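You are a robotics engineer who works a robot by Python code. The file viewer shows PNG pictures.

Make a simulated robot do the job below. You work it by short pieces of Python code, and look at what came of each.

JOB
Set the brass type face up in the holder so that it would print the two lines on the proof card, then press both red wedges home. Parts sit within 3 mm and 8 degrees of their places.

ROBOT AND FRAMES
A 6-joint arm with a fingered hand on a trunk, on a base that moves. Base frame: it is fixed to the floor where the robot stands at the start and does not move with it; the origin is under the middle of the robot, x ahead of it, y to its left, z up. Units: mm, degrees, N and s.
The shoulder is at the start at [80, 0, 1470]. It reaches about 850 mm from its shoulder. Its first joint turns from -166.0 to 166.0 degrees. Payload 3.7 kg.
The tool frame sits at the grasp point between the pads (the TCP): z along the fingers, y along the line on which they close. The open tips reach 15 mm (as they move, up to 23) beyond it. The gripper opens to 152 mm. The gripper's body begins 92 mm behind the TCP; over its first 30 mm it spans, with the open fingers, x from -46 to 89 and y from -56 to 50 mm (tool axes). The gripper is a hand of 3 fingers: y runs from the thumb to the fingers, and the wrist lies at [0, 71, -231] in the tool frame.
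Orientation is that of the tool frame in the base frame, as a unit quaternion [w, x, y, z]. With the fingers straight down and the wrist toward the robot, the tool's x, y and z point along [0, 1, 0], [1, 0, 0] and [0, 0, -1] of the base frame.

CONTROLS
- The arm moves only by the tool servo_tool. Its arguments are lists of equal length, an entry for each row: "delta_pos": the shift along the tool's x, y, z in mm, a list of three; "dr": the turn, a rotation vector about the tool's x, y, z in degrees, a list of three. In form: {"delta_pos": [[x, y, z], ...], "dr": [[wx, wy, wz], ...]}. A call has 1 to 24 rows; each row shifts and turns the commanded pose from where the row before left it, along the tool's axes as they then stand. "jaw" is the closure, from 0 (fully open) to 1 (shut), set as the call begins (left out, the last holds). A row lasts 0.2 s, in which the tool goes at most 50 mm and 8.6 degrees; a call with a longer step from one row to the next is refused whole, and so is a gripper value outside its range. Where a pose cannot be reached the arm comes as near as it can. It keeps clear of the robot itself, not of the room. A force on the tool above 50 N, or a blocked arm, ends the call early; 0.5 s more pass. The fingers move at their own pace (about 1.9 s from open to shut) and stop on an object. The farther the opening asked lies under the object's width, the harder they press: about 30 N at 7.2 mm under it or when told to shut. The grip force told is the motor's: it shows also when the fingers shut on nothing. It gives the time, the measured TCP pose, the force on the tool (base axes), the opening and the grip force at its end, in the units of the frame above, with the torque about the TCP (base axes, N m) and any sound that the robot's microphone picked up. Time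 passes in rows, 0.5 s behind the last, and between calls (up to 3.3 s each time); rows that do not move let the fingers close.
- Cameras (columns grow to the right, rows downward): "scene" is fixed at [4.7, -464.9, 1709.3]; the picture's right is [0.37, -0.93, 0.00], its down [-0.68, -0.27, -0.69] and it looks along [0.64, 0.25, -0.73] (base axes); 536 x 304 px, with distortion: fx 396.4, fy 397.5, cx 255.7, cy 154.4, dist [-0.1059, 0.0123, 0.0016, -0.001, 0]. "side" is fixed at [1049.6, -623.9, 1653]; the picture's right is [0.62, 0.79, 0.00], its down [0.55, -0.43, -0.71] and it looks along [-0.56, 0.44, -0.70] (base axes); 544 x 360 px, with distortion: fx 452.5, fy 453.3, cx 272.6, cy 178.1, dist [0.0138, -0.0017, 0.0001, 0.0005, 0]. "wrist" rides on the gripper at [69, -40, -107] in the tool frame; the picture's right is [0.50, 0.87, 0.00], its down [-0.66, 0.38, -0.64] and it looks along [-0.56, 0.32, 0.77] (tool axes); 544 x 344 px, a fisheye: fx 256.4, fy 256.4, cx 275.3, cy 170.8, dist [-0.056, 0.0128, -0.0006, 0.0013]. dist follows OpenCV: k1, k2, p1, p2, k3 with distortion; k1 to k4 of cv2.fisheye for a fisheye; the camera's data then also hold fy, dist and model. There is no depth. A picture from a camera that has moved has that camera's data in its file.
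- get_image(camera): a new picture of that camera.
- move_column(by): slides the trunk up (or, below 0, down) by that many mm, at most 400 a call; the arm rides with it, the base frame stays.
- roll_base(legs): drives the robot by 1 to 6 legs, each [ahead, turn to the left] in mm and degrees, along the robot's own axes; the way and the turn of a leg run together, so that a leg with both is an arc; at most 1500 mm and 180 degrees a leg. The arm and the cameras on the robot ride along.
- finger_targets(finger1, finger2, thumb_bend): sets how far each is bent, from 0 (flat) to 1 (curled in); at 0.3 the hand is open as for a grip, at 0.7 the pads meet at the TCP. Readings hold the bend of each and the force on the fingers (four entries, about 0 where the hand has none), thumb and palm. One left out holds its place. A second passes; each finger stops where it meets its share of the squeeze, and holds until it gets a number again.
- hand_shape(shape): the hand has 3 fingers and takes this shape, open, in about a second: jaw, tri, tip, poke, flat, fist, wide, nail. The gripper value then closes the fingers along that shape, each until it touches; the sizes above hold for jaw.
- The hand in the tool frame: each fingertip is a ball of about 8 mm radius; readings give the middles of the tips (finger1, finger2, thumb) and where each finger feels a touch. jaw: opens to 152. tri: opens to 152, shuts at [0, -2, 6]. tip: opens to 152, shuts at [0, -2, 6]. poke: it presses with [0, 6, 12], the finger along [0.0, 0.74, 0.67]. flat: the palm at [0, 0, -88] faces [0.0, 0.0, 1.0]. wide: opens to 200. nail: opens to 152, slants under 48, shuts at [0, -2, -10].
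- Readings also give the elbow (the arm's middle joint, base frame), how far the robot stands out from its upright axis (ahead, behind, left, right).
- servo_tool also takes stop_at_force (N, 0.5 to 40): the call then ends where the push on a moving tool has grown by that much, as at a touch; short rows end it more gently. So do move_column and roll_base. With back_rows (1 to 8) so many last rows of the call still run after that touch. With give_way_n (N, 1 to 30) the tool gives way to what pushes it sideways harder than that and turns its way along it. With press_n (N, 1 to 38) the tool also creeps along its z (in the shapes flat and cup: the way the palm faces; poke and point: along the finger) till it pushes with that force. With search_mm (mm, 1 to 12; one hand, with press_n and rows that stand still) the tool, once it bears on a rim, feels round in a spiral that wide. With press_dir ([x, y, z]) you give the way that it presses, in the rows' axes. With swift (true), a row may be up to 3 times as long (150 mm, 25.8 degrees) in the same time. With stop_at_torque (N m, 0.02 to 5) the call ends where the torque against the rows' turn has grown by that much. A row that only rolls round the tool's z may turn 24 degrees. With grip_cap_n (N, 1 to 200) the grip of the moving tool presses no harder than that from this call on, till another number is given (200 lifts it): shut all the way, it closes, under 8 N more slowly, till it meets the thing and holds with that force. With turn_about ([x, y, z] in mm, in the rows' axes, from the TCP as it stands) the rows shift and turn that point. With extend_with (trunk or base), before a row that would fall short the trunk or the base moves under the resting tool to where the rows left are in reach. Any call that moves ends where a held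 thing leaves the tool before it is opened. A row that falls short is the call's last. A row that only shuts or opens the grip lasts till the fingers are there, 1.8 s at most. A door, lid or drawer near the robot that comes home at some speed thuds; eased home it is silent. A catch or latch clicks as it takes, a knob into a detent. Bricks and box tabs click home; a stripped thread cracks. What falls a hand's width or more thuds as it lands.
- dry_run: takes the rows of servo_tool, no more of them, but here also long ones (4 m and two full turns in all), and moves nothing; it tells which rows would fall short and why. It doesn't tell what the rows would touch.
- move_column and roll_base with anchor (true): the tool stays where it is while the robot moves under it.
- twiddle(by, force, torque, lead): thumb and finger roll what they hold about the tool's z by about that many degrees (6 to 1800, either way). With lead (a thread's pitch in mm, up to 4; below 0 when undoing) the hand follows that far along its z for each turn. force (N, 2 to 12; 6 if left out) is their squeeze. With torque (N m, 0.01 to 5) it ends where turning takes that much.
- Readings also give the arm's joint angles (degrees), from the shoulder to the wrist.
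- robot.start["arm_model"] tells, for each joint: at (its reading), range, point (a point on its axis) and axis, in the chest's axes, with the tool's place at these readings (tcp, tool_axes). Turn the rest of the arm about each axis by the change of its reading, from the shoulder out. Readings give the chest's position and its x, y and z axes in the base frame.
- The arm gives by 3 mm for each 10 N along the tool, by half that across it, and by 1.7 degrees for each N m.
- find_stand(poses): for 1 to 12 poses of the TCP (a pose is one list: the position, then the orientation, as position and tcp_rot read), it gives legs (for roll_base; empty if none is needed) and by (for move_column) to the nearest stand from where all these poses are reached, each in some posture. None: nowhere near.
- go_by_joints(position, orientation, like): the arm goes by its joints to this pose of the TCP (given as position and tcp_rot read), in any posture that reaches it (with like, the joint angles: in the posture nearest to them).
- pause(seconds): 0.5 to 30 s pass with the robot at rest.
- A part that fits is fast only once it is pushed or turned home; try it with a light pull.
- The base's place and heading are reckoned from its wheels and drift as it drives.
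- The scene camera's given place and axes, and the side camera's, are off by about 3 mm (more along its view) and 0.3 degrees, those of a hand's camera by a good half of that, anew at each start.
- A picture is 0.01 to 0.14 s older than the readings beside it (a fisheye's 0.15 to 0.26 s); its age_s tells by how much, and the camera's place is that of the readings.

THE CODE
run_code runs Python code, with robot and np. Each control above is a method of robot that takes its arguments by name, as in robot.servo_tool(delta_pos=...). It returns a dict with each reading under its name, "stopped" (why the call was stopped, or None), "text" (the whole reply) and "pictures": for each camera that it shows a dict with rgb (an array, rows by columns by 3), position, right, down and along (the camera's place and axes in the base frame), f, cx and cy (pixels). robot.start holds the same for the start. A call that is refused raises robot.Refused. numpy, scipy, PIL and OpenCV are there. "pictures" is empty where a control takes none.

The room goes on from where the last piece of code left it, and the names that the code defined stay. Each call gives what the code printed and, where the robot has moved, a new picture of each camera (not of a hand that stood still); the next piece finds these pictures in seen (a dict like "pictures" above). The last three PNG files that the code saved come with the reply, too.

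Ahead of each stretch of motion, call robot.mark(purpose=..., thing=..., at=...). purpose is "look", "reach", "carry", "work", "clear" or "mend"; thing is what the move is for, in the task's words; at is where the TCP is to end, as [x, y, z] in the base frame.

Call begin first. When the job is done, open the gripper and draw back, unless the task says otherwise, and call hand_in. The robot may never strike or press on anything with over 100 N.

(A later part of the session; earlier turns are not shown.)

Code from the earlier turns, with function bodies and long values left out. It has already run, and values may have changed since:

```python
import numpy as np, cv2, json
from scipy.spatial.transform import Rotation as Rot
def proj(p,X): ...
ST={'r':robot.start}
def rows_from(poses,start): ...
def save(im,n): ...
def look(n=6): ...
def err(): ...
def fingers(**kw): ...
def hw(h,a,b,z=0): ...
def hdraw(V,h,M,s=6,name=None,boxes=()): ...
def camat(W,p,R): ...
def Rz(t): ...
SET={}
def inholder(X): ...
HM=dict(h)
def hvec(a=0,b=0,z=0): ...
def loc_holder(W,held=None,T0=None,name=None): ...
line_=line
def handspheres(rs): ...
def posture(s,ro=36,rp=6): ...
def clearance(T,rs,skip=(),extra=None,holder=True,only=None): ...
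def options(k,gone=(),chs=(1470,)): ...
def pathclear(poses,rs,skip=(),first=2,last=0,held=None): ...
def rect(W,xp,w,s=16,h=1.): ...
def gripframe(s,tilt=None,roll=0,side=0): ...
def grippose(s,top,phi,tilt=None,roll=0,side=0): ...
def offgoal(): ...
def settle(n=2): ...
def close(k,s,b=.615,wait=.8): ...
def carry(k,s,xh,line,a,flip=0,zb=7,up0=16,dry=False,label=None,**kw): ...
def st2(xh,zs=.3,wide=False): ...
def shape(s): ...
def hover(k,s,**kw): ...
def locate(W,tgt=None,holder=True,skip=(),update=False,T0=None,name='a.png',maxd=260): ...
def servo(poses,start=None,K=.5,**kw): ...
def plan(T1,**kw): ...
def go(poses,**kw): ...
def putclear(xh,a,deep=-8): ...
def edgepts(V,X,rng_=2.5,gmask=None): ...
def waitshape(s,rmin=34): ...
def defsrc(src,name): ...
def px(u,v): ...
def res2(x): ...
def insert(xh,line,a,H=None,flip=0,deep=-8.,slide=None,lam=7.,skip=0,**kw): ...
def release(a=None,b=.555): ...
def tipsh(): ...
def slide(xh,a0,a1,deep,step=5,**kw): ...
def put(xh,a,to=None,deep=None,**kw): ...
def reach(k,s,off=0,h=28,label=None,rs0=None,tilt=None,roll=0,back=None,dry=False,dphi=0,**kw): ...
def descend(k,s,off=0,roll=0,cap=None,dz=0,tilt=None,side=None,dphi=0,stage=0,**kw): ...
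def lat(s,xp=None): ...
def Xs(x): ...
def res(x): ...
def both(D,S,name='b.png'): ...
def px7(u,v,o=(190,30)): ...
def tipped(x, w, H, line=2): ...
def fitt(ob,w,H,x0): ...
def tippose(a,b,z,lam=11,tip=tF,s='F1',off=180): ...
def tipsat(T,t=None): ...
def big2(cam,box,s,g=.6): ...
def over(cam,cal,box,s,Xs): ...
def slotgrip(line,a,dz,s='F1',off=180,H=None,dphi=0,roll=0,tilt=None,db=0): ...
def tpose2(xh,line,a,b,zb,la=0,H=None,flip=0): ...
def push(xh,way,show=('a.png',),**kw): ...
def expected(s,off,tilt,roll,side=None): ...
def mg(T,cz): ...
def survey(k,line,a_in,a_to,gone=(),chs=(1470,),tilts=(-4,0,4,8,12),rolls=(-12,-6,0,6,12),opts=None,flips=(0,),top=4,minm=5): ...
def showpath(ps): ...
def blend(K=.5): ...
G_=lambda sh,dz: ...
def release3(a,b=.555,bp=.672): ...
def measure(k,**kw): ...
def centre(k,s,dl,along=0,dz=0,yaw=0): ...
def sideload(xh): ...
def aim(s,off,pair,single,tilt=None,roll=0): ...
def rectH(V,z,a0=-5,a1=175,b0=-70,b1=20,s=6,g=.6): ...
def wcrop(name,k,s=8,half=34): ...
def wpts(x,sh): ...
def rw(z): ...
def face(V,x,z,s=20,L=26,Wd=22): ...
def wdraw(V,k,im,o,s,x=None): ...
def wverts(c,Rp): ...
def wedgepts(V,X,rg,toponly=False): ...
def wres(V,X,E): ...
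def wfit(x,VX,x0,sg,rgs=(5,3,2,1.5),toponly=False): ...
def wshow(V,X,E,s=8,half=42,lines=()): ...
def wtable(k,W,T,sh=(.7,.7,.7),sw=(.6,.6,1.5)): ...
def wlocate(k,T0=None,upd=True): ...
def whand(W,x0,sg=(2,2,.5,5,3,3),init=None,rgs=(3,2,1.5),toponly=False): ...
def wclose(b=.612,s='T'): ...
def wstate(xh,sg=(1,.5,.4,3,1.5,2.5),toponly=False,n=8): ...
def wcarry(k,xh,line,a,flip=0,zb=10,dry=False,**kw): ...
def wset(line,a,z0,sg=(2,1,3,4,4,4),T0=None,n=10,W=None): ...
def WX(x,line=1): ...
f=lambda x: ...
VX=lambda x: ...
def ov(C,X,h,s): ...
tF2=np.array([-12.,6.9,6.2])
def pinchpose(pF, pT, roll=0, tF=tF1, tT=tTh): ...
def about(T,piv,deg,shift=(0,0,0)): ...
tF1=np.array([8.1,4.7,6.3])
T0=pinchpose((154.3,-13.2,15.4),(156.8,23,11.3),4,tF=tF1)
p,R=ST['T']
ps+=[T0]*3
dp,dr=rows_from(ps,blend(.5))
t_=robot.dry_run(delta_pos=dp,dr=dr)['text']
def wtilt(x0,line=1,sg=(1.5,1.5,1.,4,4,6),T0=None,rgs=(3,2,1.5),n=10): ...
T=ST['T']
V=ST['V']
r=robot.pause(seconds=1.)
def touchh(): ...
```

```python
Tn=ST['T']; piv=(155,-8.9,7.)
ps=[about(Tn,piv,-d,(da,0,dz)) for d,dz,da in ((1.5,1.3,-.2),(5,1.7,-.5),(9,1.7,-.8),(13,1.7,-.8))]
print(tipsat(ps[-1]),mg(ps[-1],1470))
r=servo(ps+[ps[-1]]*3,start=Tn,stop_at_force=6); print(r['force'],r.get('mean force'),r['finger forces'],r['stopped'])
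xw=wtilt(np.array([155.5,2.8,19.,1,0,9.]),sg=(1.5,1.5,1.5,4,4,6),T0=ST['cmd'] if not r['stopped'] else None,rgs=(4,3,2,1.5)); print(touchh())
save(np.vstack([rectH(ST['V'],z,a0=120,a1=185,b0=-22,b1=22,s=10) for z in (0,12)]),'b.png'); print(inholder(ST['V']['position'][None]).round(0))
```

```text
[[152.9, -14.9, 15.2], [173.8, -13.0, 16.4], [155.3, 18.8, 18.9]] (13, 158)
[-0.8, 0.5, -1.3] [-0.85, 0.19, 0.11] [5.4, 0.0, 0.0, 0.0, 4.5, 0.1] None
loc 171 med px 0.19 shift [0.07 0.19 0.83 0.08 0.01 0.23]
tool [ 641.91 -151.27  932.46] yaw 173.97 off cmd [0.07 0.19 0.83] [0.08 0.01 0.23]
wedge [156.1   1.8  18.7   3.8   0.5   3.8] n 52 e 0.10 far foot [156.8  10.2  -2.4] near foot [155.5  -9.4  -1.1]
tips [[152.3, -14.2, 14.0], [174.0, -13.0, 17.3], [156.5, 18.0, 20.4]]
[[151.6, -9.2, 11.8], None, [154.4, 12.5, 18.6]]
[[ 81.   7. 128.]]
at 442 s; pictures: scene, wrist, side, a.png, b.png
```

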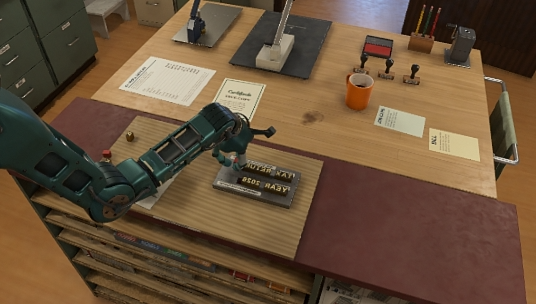

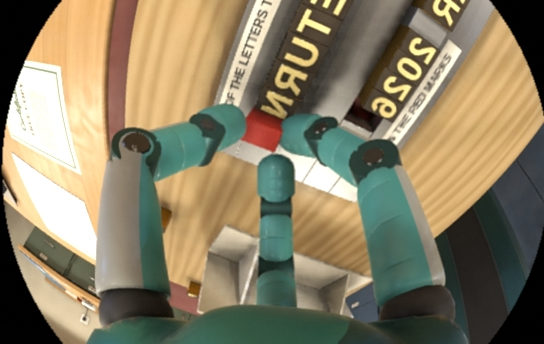

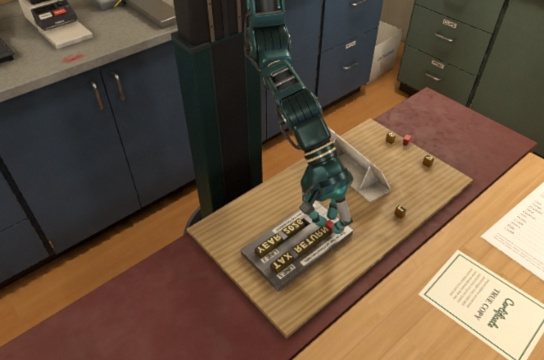

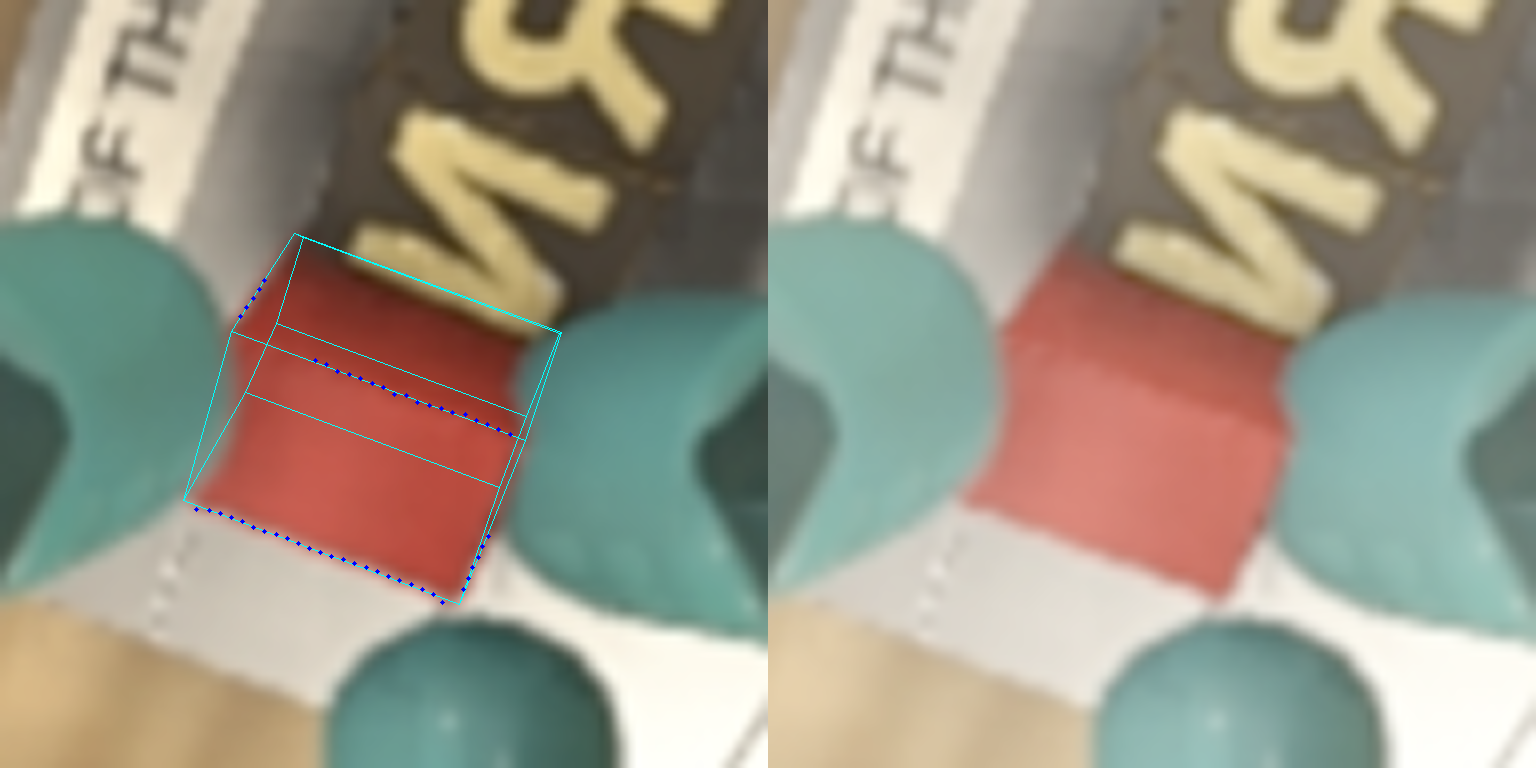

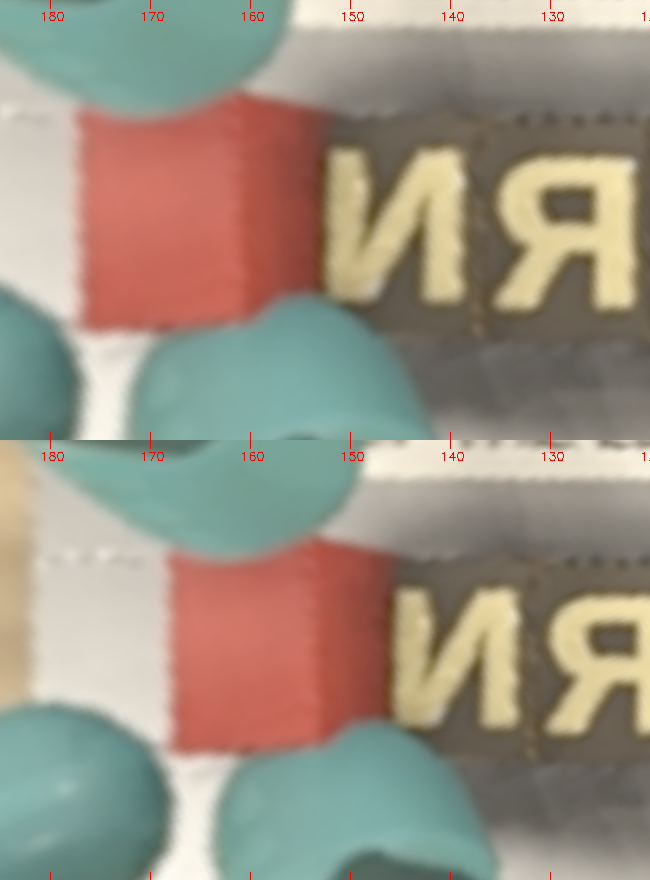

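```python
Tn=ST['T']; piv=(155,0,0.)
ps=[about(Tn,piv,d,(0,db,dz)) for d,db,dz in ((0,-.3,-1.),(0,-.4,-2.2),(0,-.5,-3.4),(0,-.5,-4.4))]
r=servo(ps+[ps[-1]]*3,start=Tn,stop_at_force=4); print(r['force'],r.get('mean force'),r['finger forces'],r['stopped'])
xw=wtilt(np.array([155.5,1.2,15.,2,0,4.]),sg=(1.5,1.5,1.5,4,4,6),T0=ST['cmd'] if not r['stopped'] else None,rgs=(4,3,2,1.5)); print(touchh())
save(np.vstack([rectH(ST['V'],z,a0=120,a1=185,b0=-22,b1=22,s=10) for z in (0,12)]),'b.png'); print(inholder(ST['V']['position'][None]).round(0))
```

```text
[0.0, -0.8, 4.1] [0.23, -0.68, 3.31] [6.0, 0.1, 0.0, 0.1, 5.8, 0.0] None
loc 190 med px 0.23 shift [ 0.29 -0.58  2.71 -0.15 -0.04 -0.05]
tool [ 641.7  -151.87  930.77] yaw 173.94 off cmd [ 0.29 -0.58  2.71] [-0.15 -0.04 -0.05]
wedge [155.7   1.5  17.    4.8   1.9   3.3] n 53 e 0.08 far foot [157.1  10.1  -4. ] near foot [155.4  -9.5  -2.9]
tips [[152.2, -14.4, 13.5], [173.3, -13.2, 15.5], [155.9, 17.7, 18.7]]
[[151.1, -8.8, 10.8], None, [153.8, 11.8, 16.9]]
[[ 80.   7. 126.]]
at 443 s; pictures: scene, wrist, side, a.png, b.png
```

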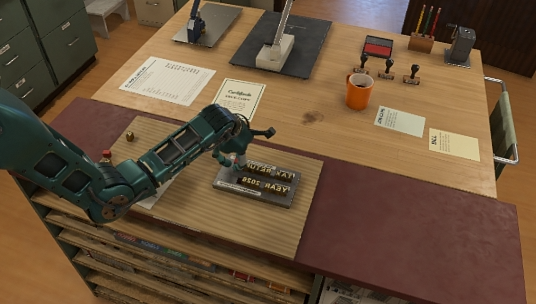

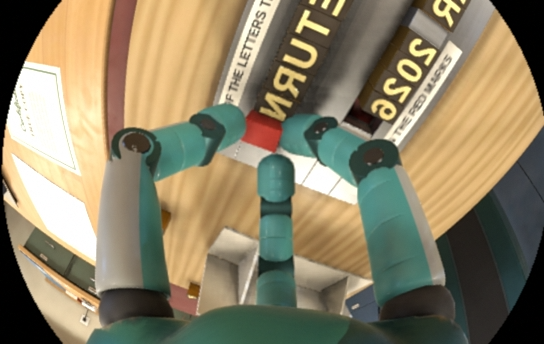

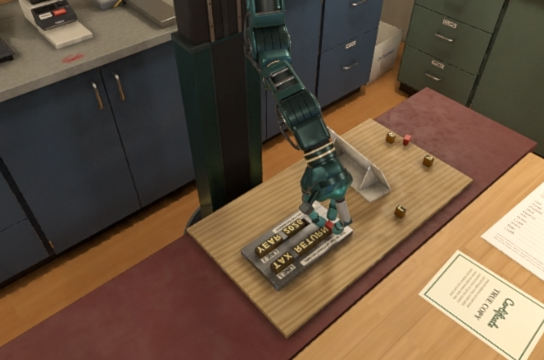

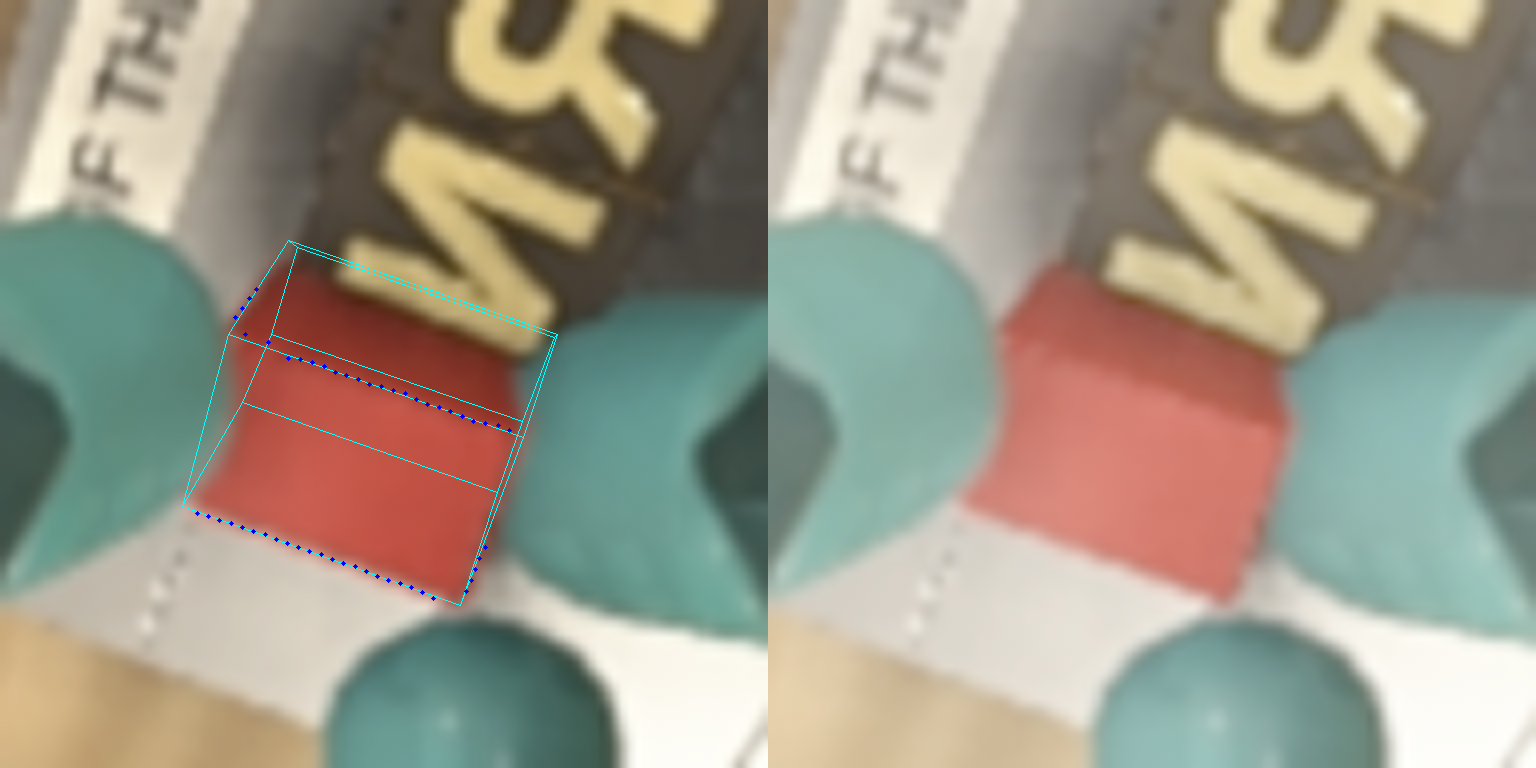

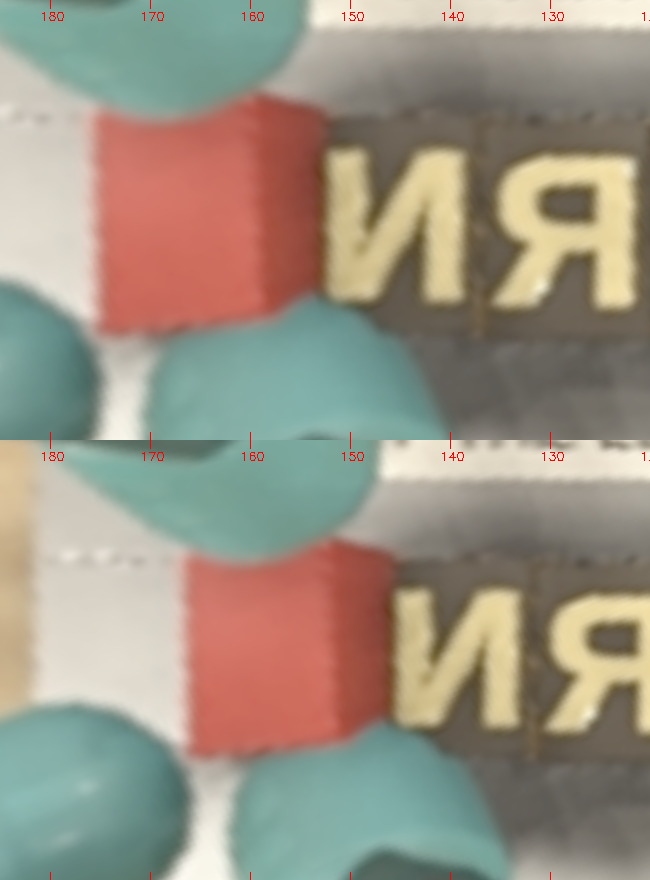

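```python
def yawabout(T,piv,deg,shift=(0,0,0)):
    Q=Rz(deg); c=hw(HM,*piv); return c+Q@(T[0]-c)+hvec(*shift),Q@T[1]
Tn=ST['T']; Tc=ST['cmd']; piv=(155.4,-9.5,0.)
# rows are steps from the commanded pose, which lies 2.7 mm below the loaded hand
ps=[yawabout(Tc,piv,d,(da,0,dz)) for d,da,dz in ((-2,-.2,2.2),(-5,-.7,2.4),(-6,-.9,1.4),(-6,-.9,0),(-6,-.9,-1.2))]
print(mg(ps[-1],1470),tipsat(ps[-1]))
r=servo(ps+[ps[-1]]*3,start=Tc,stop_at_force=7); print(r['force'],r.get('mean force'),r['finger forces'],r['stopped'])
xw=wtilt(np.array([154.8,1.,14.,0,0,3.]),sg=(1.5,1.5,2,4,4,6),T0=ST['cmd'] if not r['stopped'] else None,rgs=(5,3,2,1.5)); print(touchh())
save(np.vstack([rectH(ST['V'],z,a0=120,a1=185,b0=-22,b1=22,s=10) for z in (0,12)]),'b.png'); print(inholder(ST['V']['position'][None]).round(0))
```

```text
(6, 165) [[152.5, -14.9, 9.6], [173.4, -11.5, 11.7], [152.8, 17.4, 14.8]]
[0.0, -0.6, -0.4] [-0.04, -0.17, 0.47] [4.7, 0.0, 0.1, 0.0, 4.6, 0.0] None
loc 187 med px 0.25 shift [ 0.31  0.22 -0.69 -0.13 -0.08  0.09]
tool [ 642.26 -151.98  926.17] yaw 168.08 off cmd [ 0.31  0.22 -0.69] [-0.13 -0.08  0.09]
wedge [153.    1.6  14.4  -0.3  -0.1   4.1] n 54 e 0.14 far foot [152.9  10.   -6.8] near foot [153.1  -9.7  -5.4]
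tips [[152.6, -14.6, 8.9], [173.6, -11.2, 10.9], [153.0, 17.8, 14.1]]
[[152.5, -8.8, 6.9], None, [153.0, 11.8, 12.4]]
[[ 79.  -1. 122.]]
at 445 s; pictures: scene, wrist, side, a.png, b.png
```

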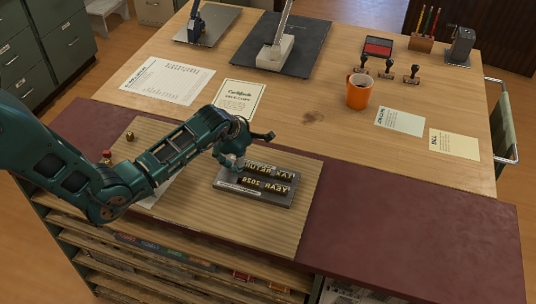

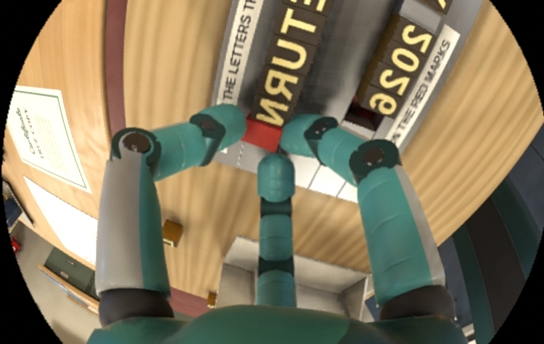

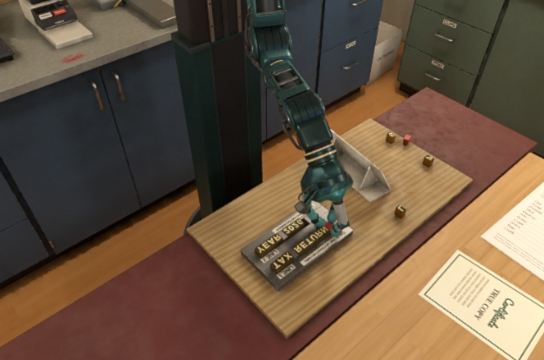

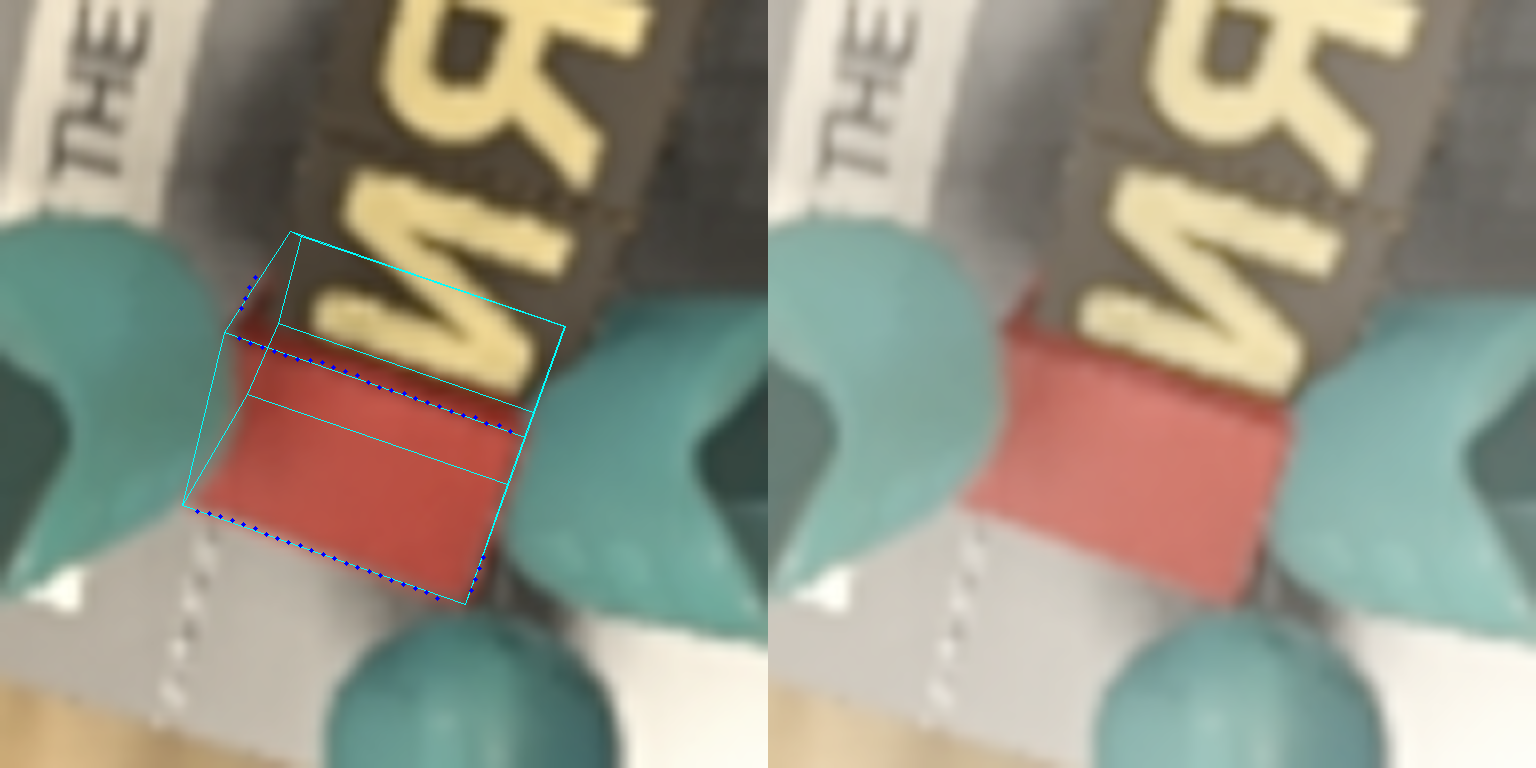

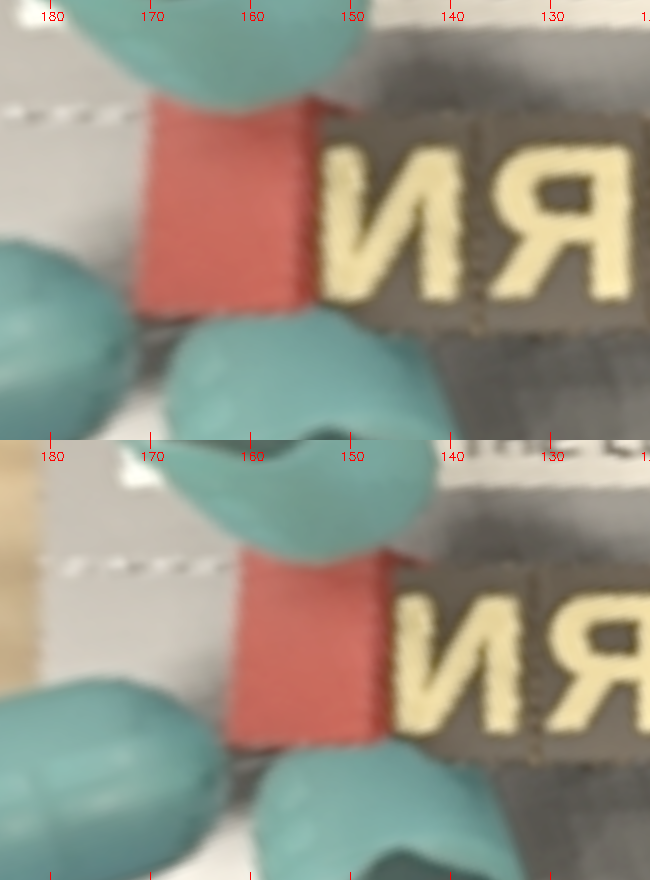

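```python
robot.mark(purpose='clear',thing='red wedge',at=(ST['T'][0]+[0,0,14]).round(1).tolist())
Tn=ST['T']
r=fingers(finger1=.672,thumb_bend=.555); print(r['text'][-400:]); r=robot.pause(seconds=.6); ST['r']=r; print(r['mean force'],r['finger forces'],r['fingertips'])
xw=wtilt(np.array([154,0.3,11.,0,0,1.]),sg=(1.5,1.5,2,4,4,6),T0=Tn,rgs=(5,3,2,1.5)); print(touchh())
save(np.vstack([rectH(ST['V'],z,a0=120,a1=185,b0=-22,b1=22,s=10) for z in (0,12)]),'b.png'); print(inholder(ST['V']['position'][None]).round(0))
```

```text
, 6.7, 6.5], [0.4, -35.5, 5.8]]
touch: [[9.1, 5.5, 13.2], -, -]
joint angles: [23.7, 12.9, 0.0, 85.3, 14.4, -54.0, 165.8]
elbow: [303.9, -46.7, 1141.7]
trunk travel left (down, up): [-830.0, 10.0]
robot x, y, heading: [123.5, -2.5, 0.1]
stands out: [591.0, 268.0, 304.0, 304.0]
chest position: [122.6, -0.2, 1469.1]
chest axes: [[1.0, 0.0007, 0.0002], [-0.0007, 1.0, 0.0001], [-0.0002, -0.0001, 1.0]]
[-1.11, -0.01, 0.91] [1.1, 0.0, 0.0, 0.1, 0.0, 0.0] [[10.7, 6.3, 6.7], [-12.6, 6.7, 6.5], [0.4, -35.5, 5.8]]
loc 208 med px 0.25 shift [-0.52 -0.11  0.37 -0.2  -0.09  0.1 ]
tool [ 641.73 -152.09  926.54] yaw 168.19 off cmd [-0.21  0.11 -0.32] [-0.33 -0.18  0.18]
wedge [155.8   1.1  12.6  -0.3  -3.1   4.2] n 64 e 0.10 far foot [154.6   9.5  -8.5] near foot [154.7 -10.2  -7.1]
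tips [[150.8, -17.0, 9.3], [173.4, -11.8, 11.3], [150.3, 25.6, 15.7]]
[[152.3, -14.5, 3.3], None, None]
[[ 79.  -1. 122.]]
at 447 s; pictures: scene, wrist, side, a.png, b.png
```

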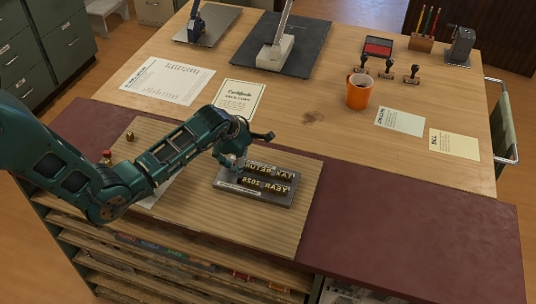

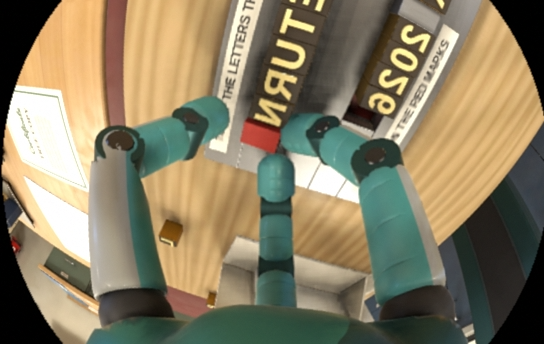

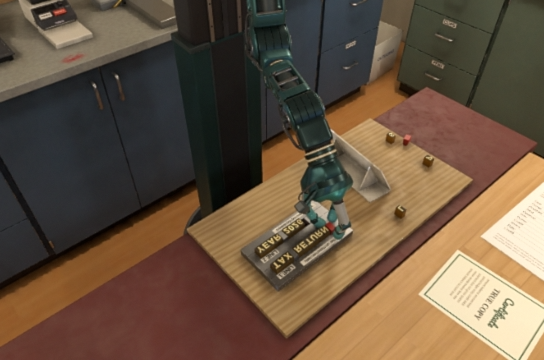

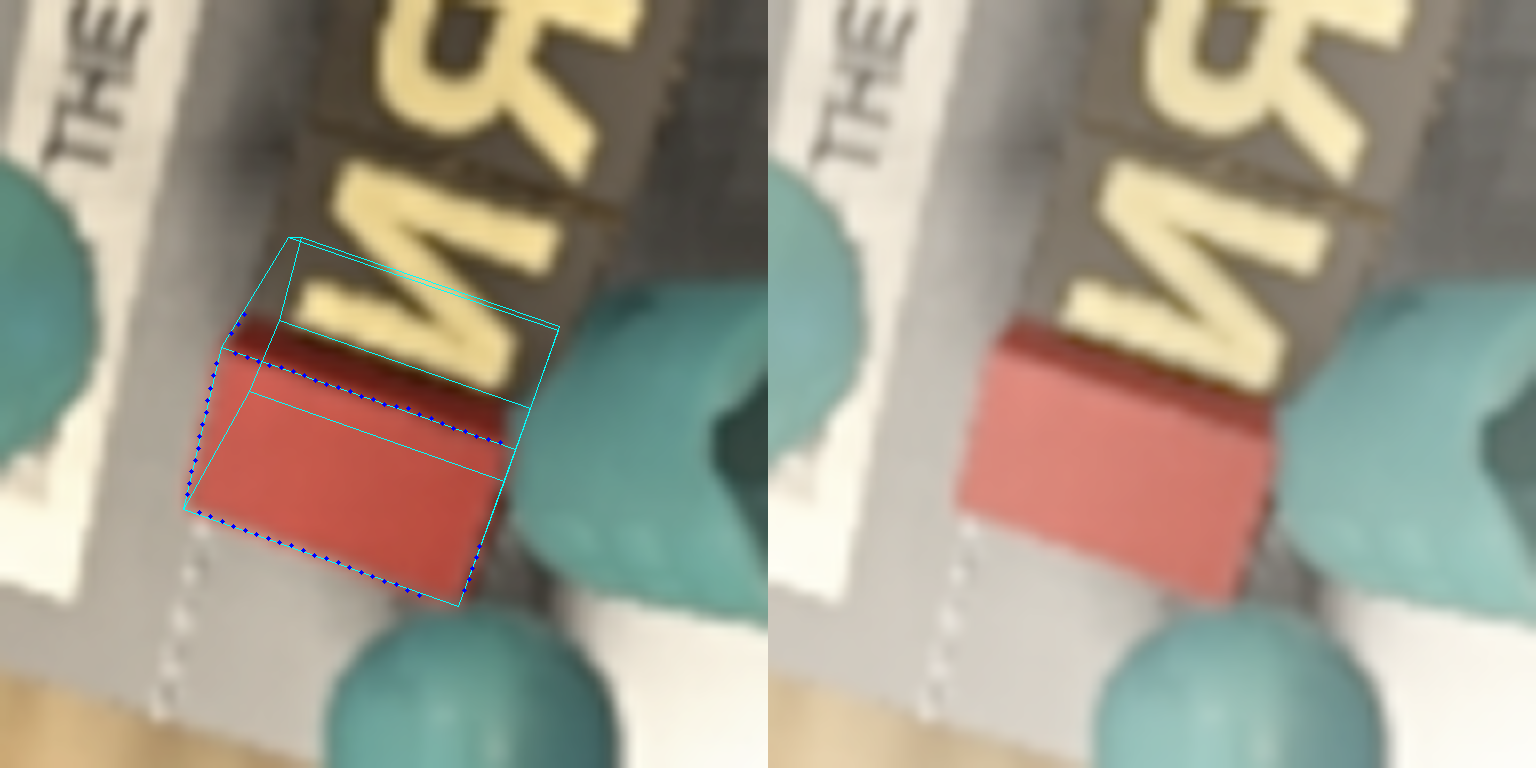

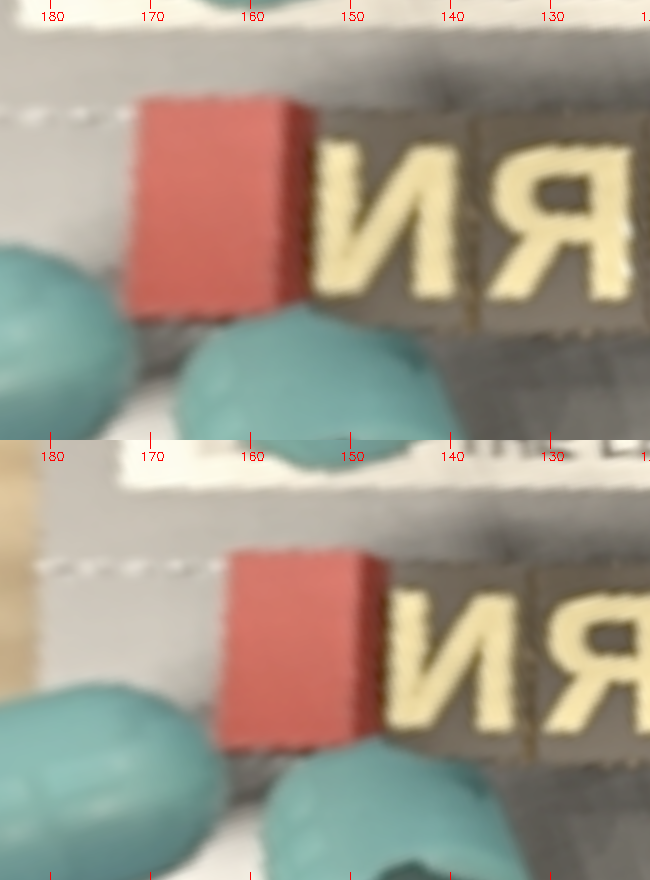

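```python
SET['w2']=(1,154.8)
tP=np.array([11.6,6.7,6.4])
Tn=ST['T']; Rp_=Rz(8)@about(Tn,(0,0,0),5)[1]
def ptip(a,b,z,R=None): R=Rp_ if R is None else R; return hw(HM,a,b,z)-R@tP,R
def mixR(f): return Rot.from_rotvec(Rot.from_matrix(Rp_@Tn[1].T).as_rotvec()*f).as_matrix()@Tn[1]
print(tipsat(Tn,[tP]),mg(ptip(154.5,-2,20),1470),tipsat(ptip(154.5,-2,19)))
ps=[ptip(150.3,-19,13,mixR(0)),ptip(150.8,-19,21,mixR(.25)),ptip(152,-14,27,mixR(.6)),ptip(153.8,-6,28,mixR(.9)),ptip(154.5,-2,26.5),ptip(154.5,-2,24.5)]
robot.mark(purpose='reach',thing='red wedge',at=ps[-1][0].round(1).tolist())
r=servo(ps+[ps[-1]]*2,start=Tn); print(r['force'],r['finger forces'],r['stopped'])
xw=wtilt(xw,sg=(1.5,1.5,2,4,4,6),T0=ST['cmd'],rgs=(3,2,1.5))
```

```text
[[150.0, -17.6, 9.5]] (12, 159) [[155.4, -1.5, 18.8], [178.5, 0.7, 20.2], [160.8, 41.1, 21.4]]
[-0.1, -0.3, 0.6] [0.0, 0.0, 0.0, 0.0, 0.1, 0.0] None
loc 226 med px 0.24 shift [ 0.33 -0.61 -0.25  0.02  0.08 -0.37]
tool [ 656.7  -146.33  940.5 ] yaw 175.90 off cmd [ 0.33 -0.61 -0.25] [ 0.02  0.08 -0.37]
wedge [154.8   0.1  12.    3.3  -3.3   0.9] n 17 e 0.10 far foot [154.2   9.7  -8.6] near foot [153.  -10.1  -8.3]
tips [[153.5, -1.6, 25.2], [177.9, 1.1, 25.5], [160.1, 42.8, 24.9]]
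at 449 s; pictures: scene, wrist, side, a.png
```

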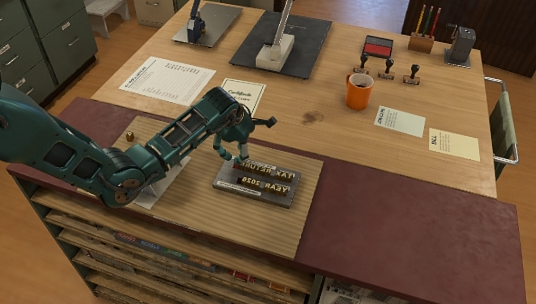

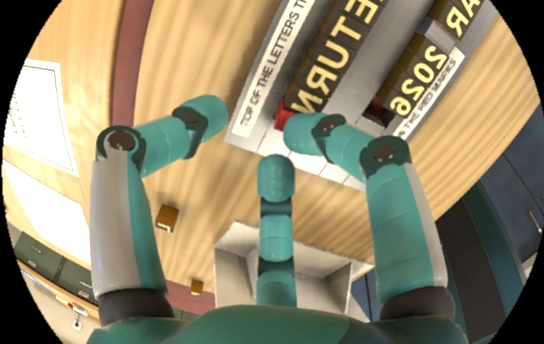

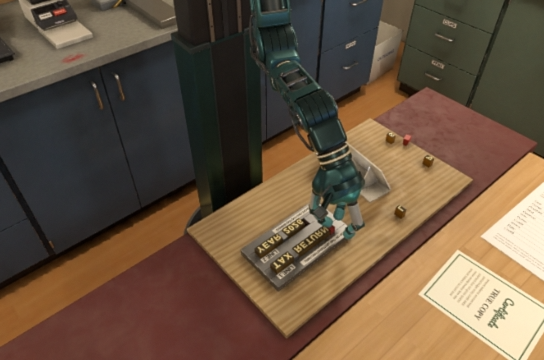

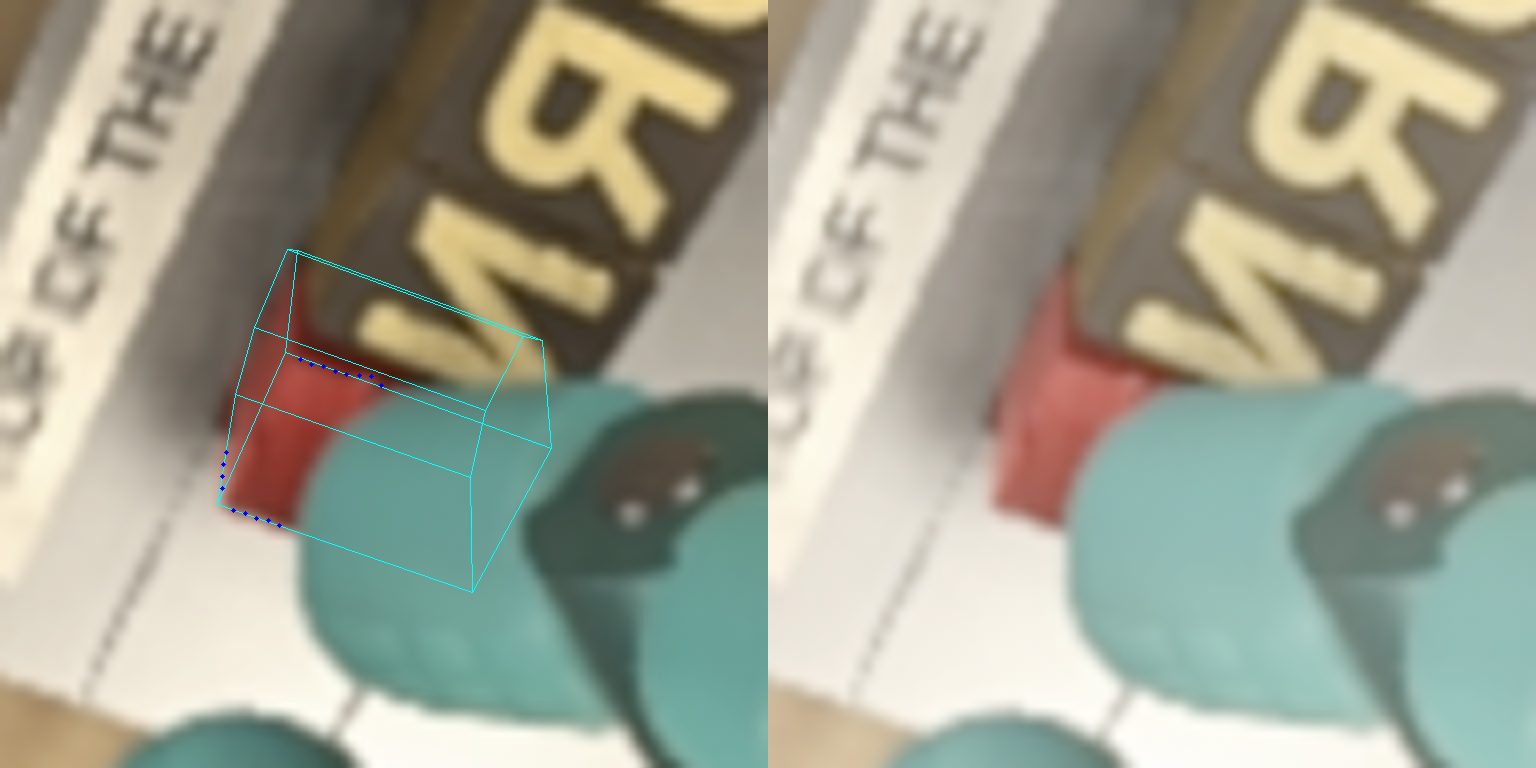

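```python
ps=[ptip(154.8,-2,z) for z in (23,21.5,20,18.6,17.2,15.8,14.5)]
robot.mark(purpose='work',thing='red wedge',at=ptip(154.8,-2,18.7)[0].round(1).tolist())
r=servo(ps+[ps[-1]]*3,stop_at_force=28); print(r['text'])
xw2=wtilt(np.array([154.8,0,10.5,0,0,0.]),sg=(1.5,1,2,2,2,2),rgs=(3,2,1.5)); print(touchh())
```

```text
time: 450.9
position: [656.9, -146.5, 934.7]
tcp_rot: [0.026, -0.684, 0.729, 0.01]
force: [-1.5, 0.3, 6.4]
mean force: [-1.44, 0.27, 6.74]
wrist_torque: [-0.06, 0.04, -0.02]
gripper_width: 30.2
finger_force: 3.1
shape: fingers
bend: [0.68, 0.67, 0.55]
finger forces: [6.3, 0.0, 0.1, 0.1, 0.1, 0.0]
fingertips: [[12.0, 6.4, 5.4], [-12.6, 6.7, 6.5], [0.2, -36.8, 7.5]]
touch: [[11.3, 3.7, 15.1], -, -]
joint angles: [22.2, 19.1, 0.0, 79.4, 16.3, -60.4, 159.5]
elbow: [339.5, -56.5, 1160.6]
joints allow a turn about the tool's z of: [10.0, -110.0]
trunk travel left (down, up): [-830.0, 10.0]
robot x, y, heading: [123.5, -2.5, 0.1]
stands out: [609.0, 268.0, 304.0, 304.0]
chest position: [120.6, -0.6, 1469.9]
chest axes: [[1.0, 0.0008, 0.001], [-0.0008, 1.0, -0.0002], [-0.001, 0.0002, 1.0]]
heard: snap
loc 229 med px 0.22 shift [-0.44  1.06 -0.39  0.09 -0.24  0.03]
tool [ 656.36 -145.65  934.24] yaw 176.32 off cmd [-0.   -0.22  3.5 ] [-0.04  0.17  0.04]
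wedge [155.2  -0.   10.6   0.   -0.4   0.4] n 15 e 0.13 far foot [155.    9.7  -9.9] near foot [155.  -10.   -9.8]
tips [[154.1, -1.8, 19.0], [178.6, 0.6, 19.2], [161.1, 42.5, 18.6]]
[[155.0, 1.3, 9.4], None, None]
at 451 s; pictures: scene, wrist, side, a.png
```

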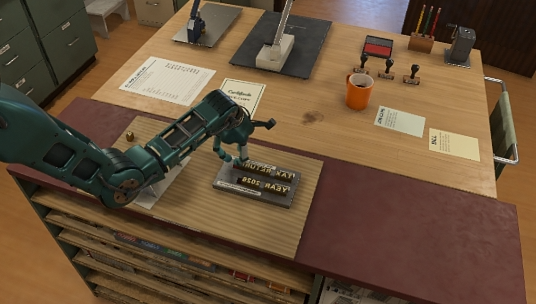

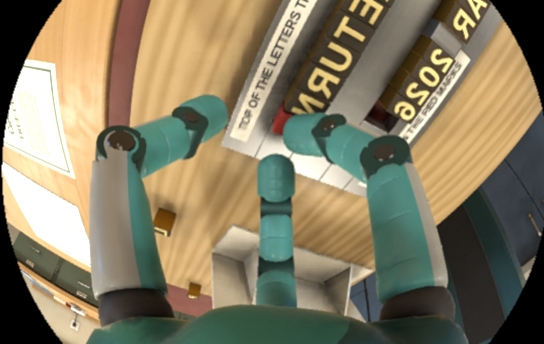

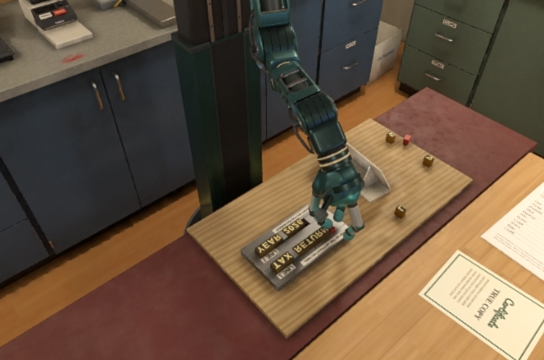

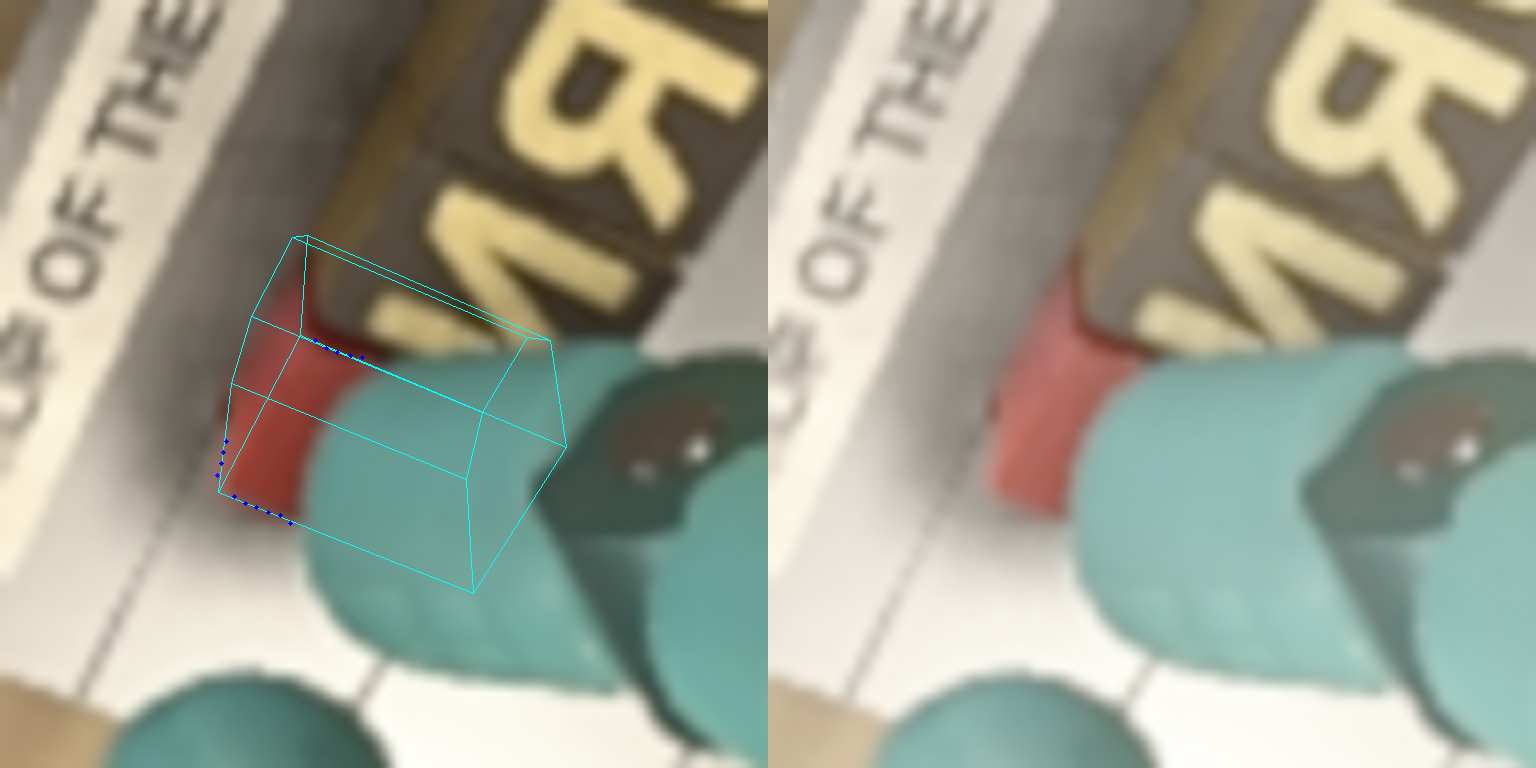

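```python
Tc=ST['cmd']
ps=[(Tc[0]+[0,0,-d],Tc[1]) for d in (1.4,2.8,4.0)]
r=servo(ps+[ps[-1]]*3,start=Tc,stop_at_force=20); print(r['position'],r['mean force'],r['finger forces'],r['fingertips'],r['stopped'],[l for l in r['text'].split('\n') if 'heard' in l])
xw2=wtilt(np.array([155,0,10.3,0,0,0.]),sg=(1.5,1,2,2,2,2),rgs=(3,2,1.5)); print(touchh())
```

```text
[656.9, -147.7, 930.4] [-3.3, -1.88, 8.41] [6.2, 0.0, 0.0, 0.0, 0.0, 0.0] [[8.0, 3.8, 3.0], [-12.6, 6.7, 6.5], [0.2, -36.8, 7.5]] None []
loc 229 med px 0.21 shift [-0.72  0.6   0.65  0.14 -0.16  0.09]
tool [ 655.98 -147.76  931.01] yaw 176.29 off cmd [-0.38 -2.33  4.27] [-0.13  0.18  0.01]
wedge [155.1  -0.3  10.8   0.1   0.2   0.1] n 10 e 0.13 far foot [155.2   9.5  -9.7] near foot [155.2 -10.2  -9.6]
tips [[155.6, 0.7, 18.5], [176.5, 0.2, 16.0], [159.0, 42.0, 15.4]]
[[157.2, 2.6, 9.9], None, None]
at 453 s; pictures: scene, wrist, side, a.png
```

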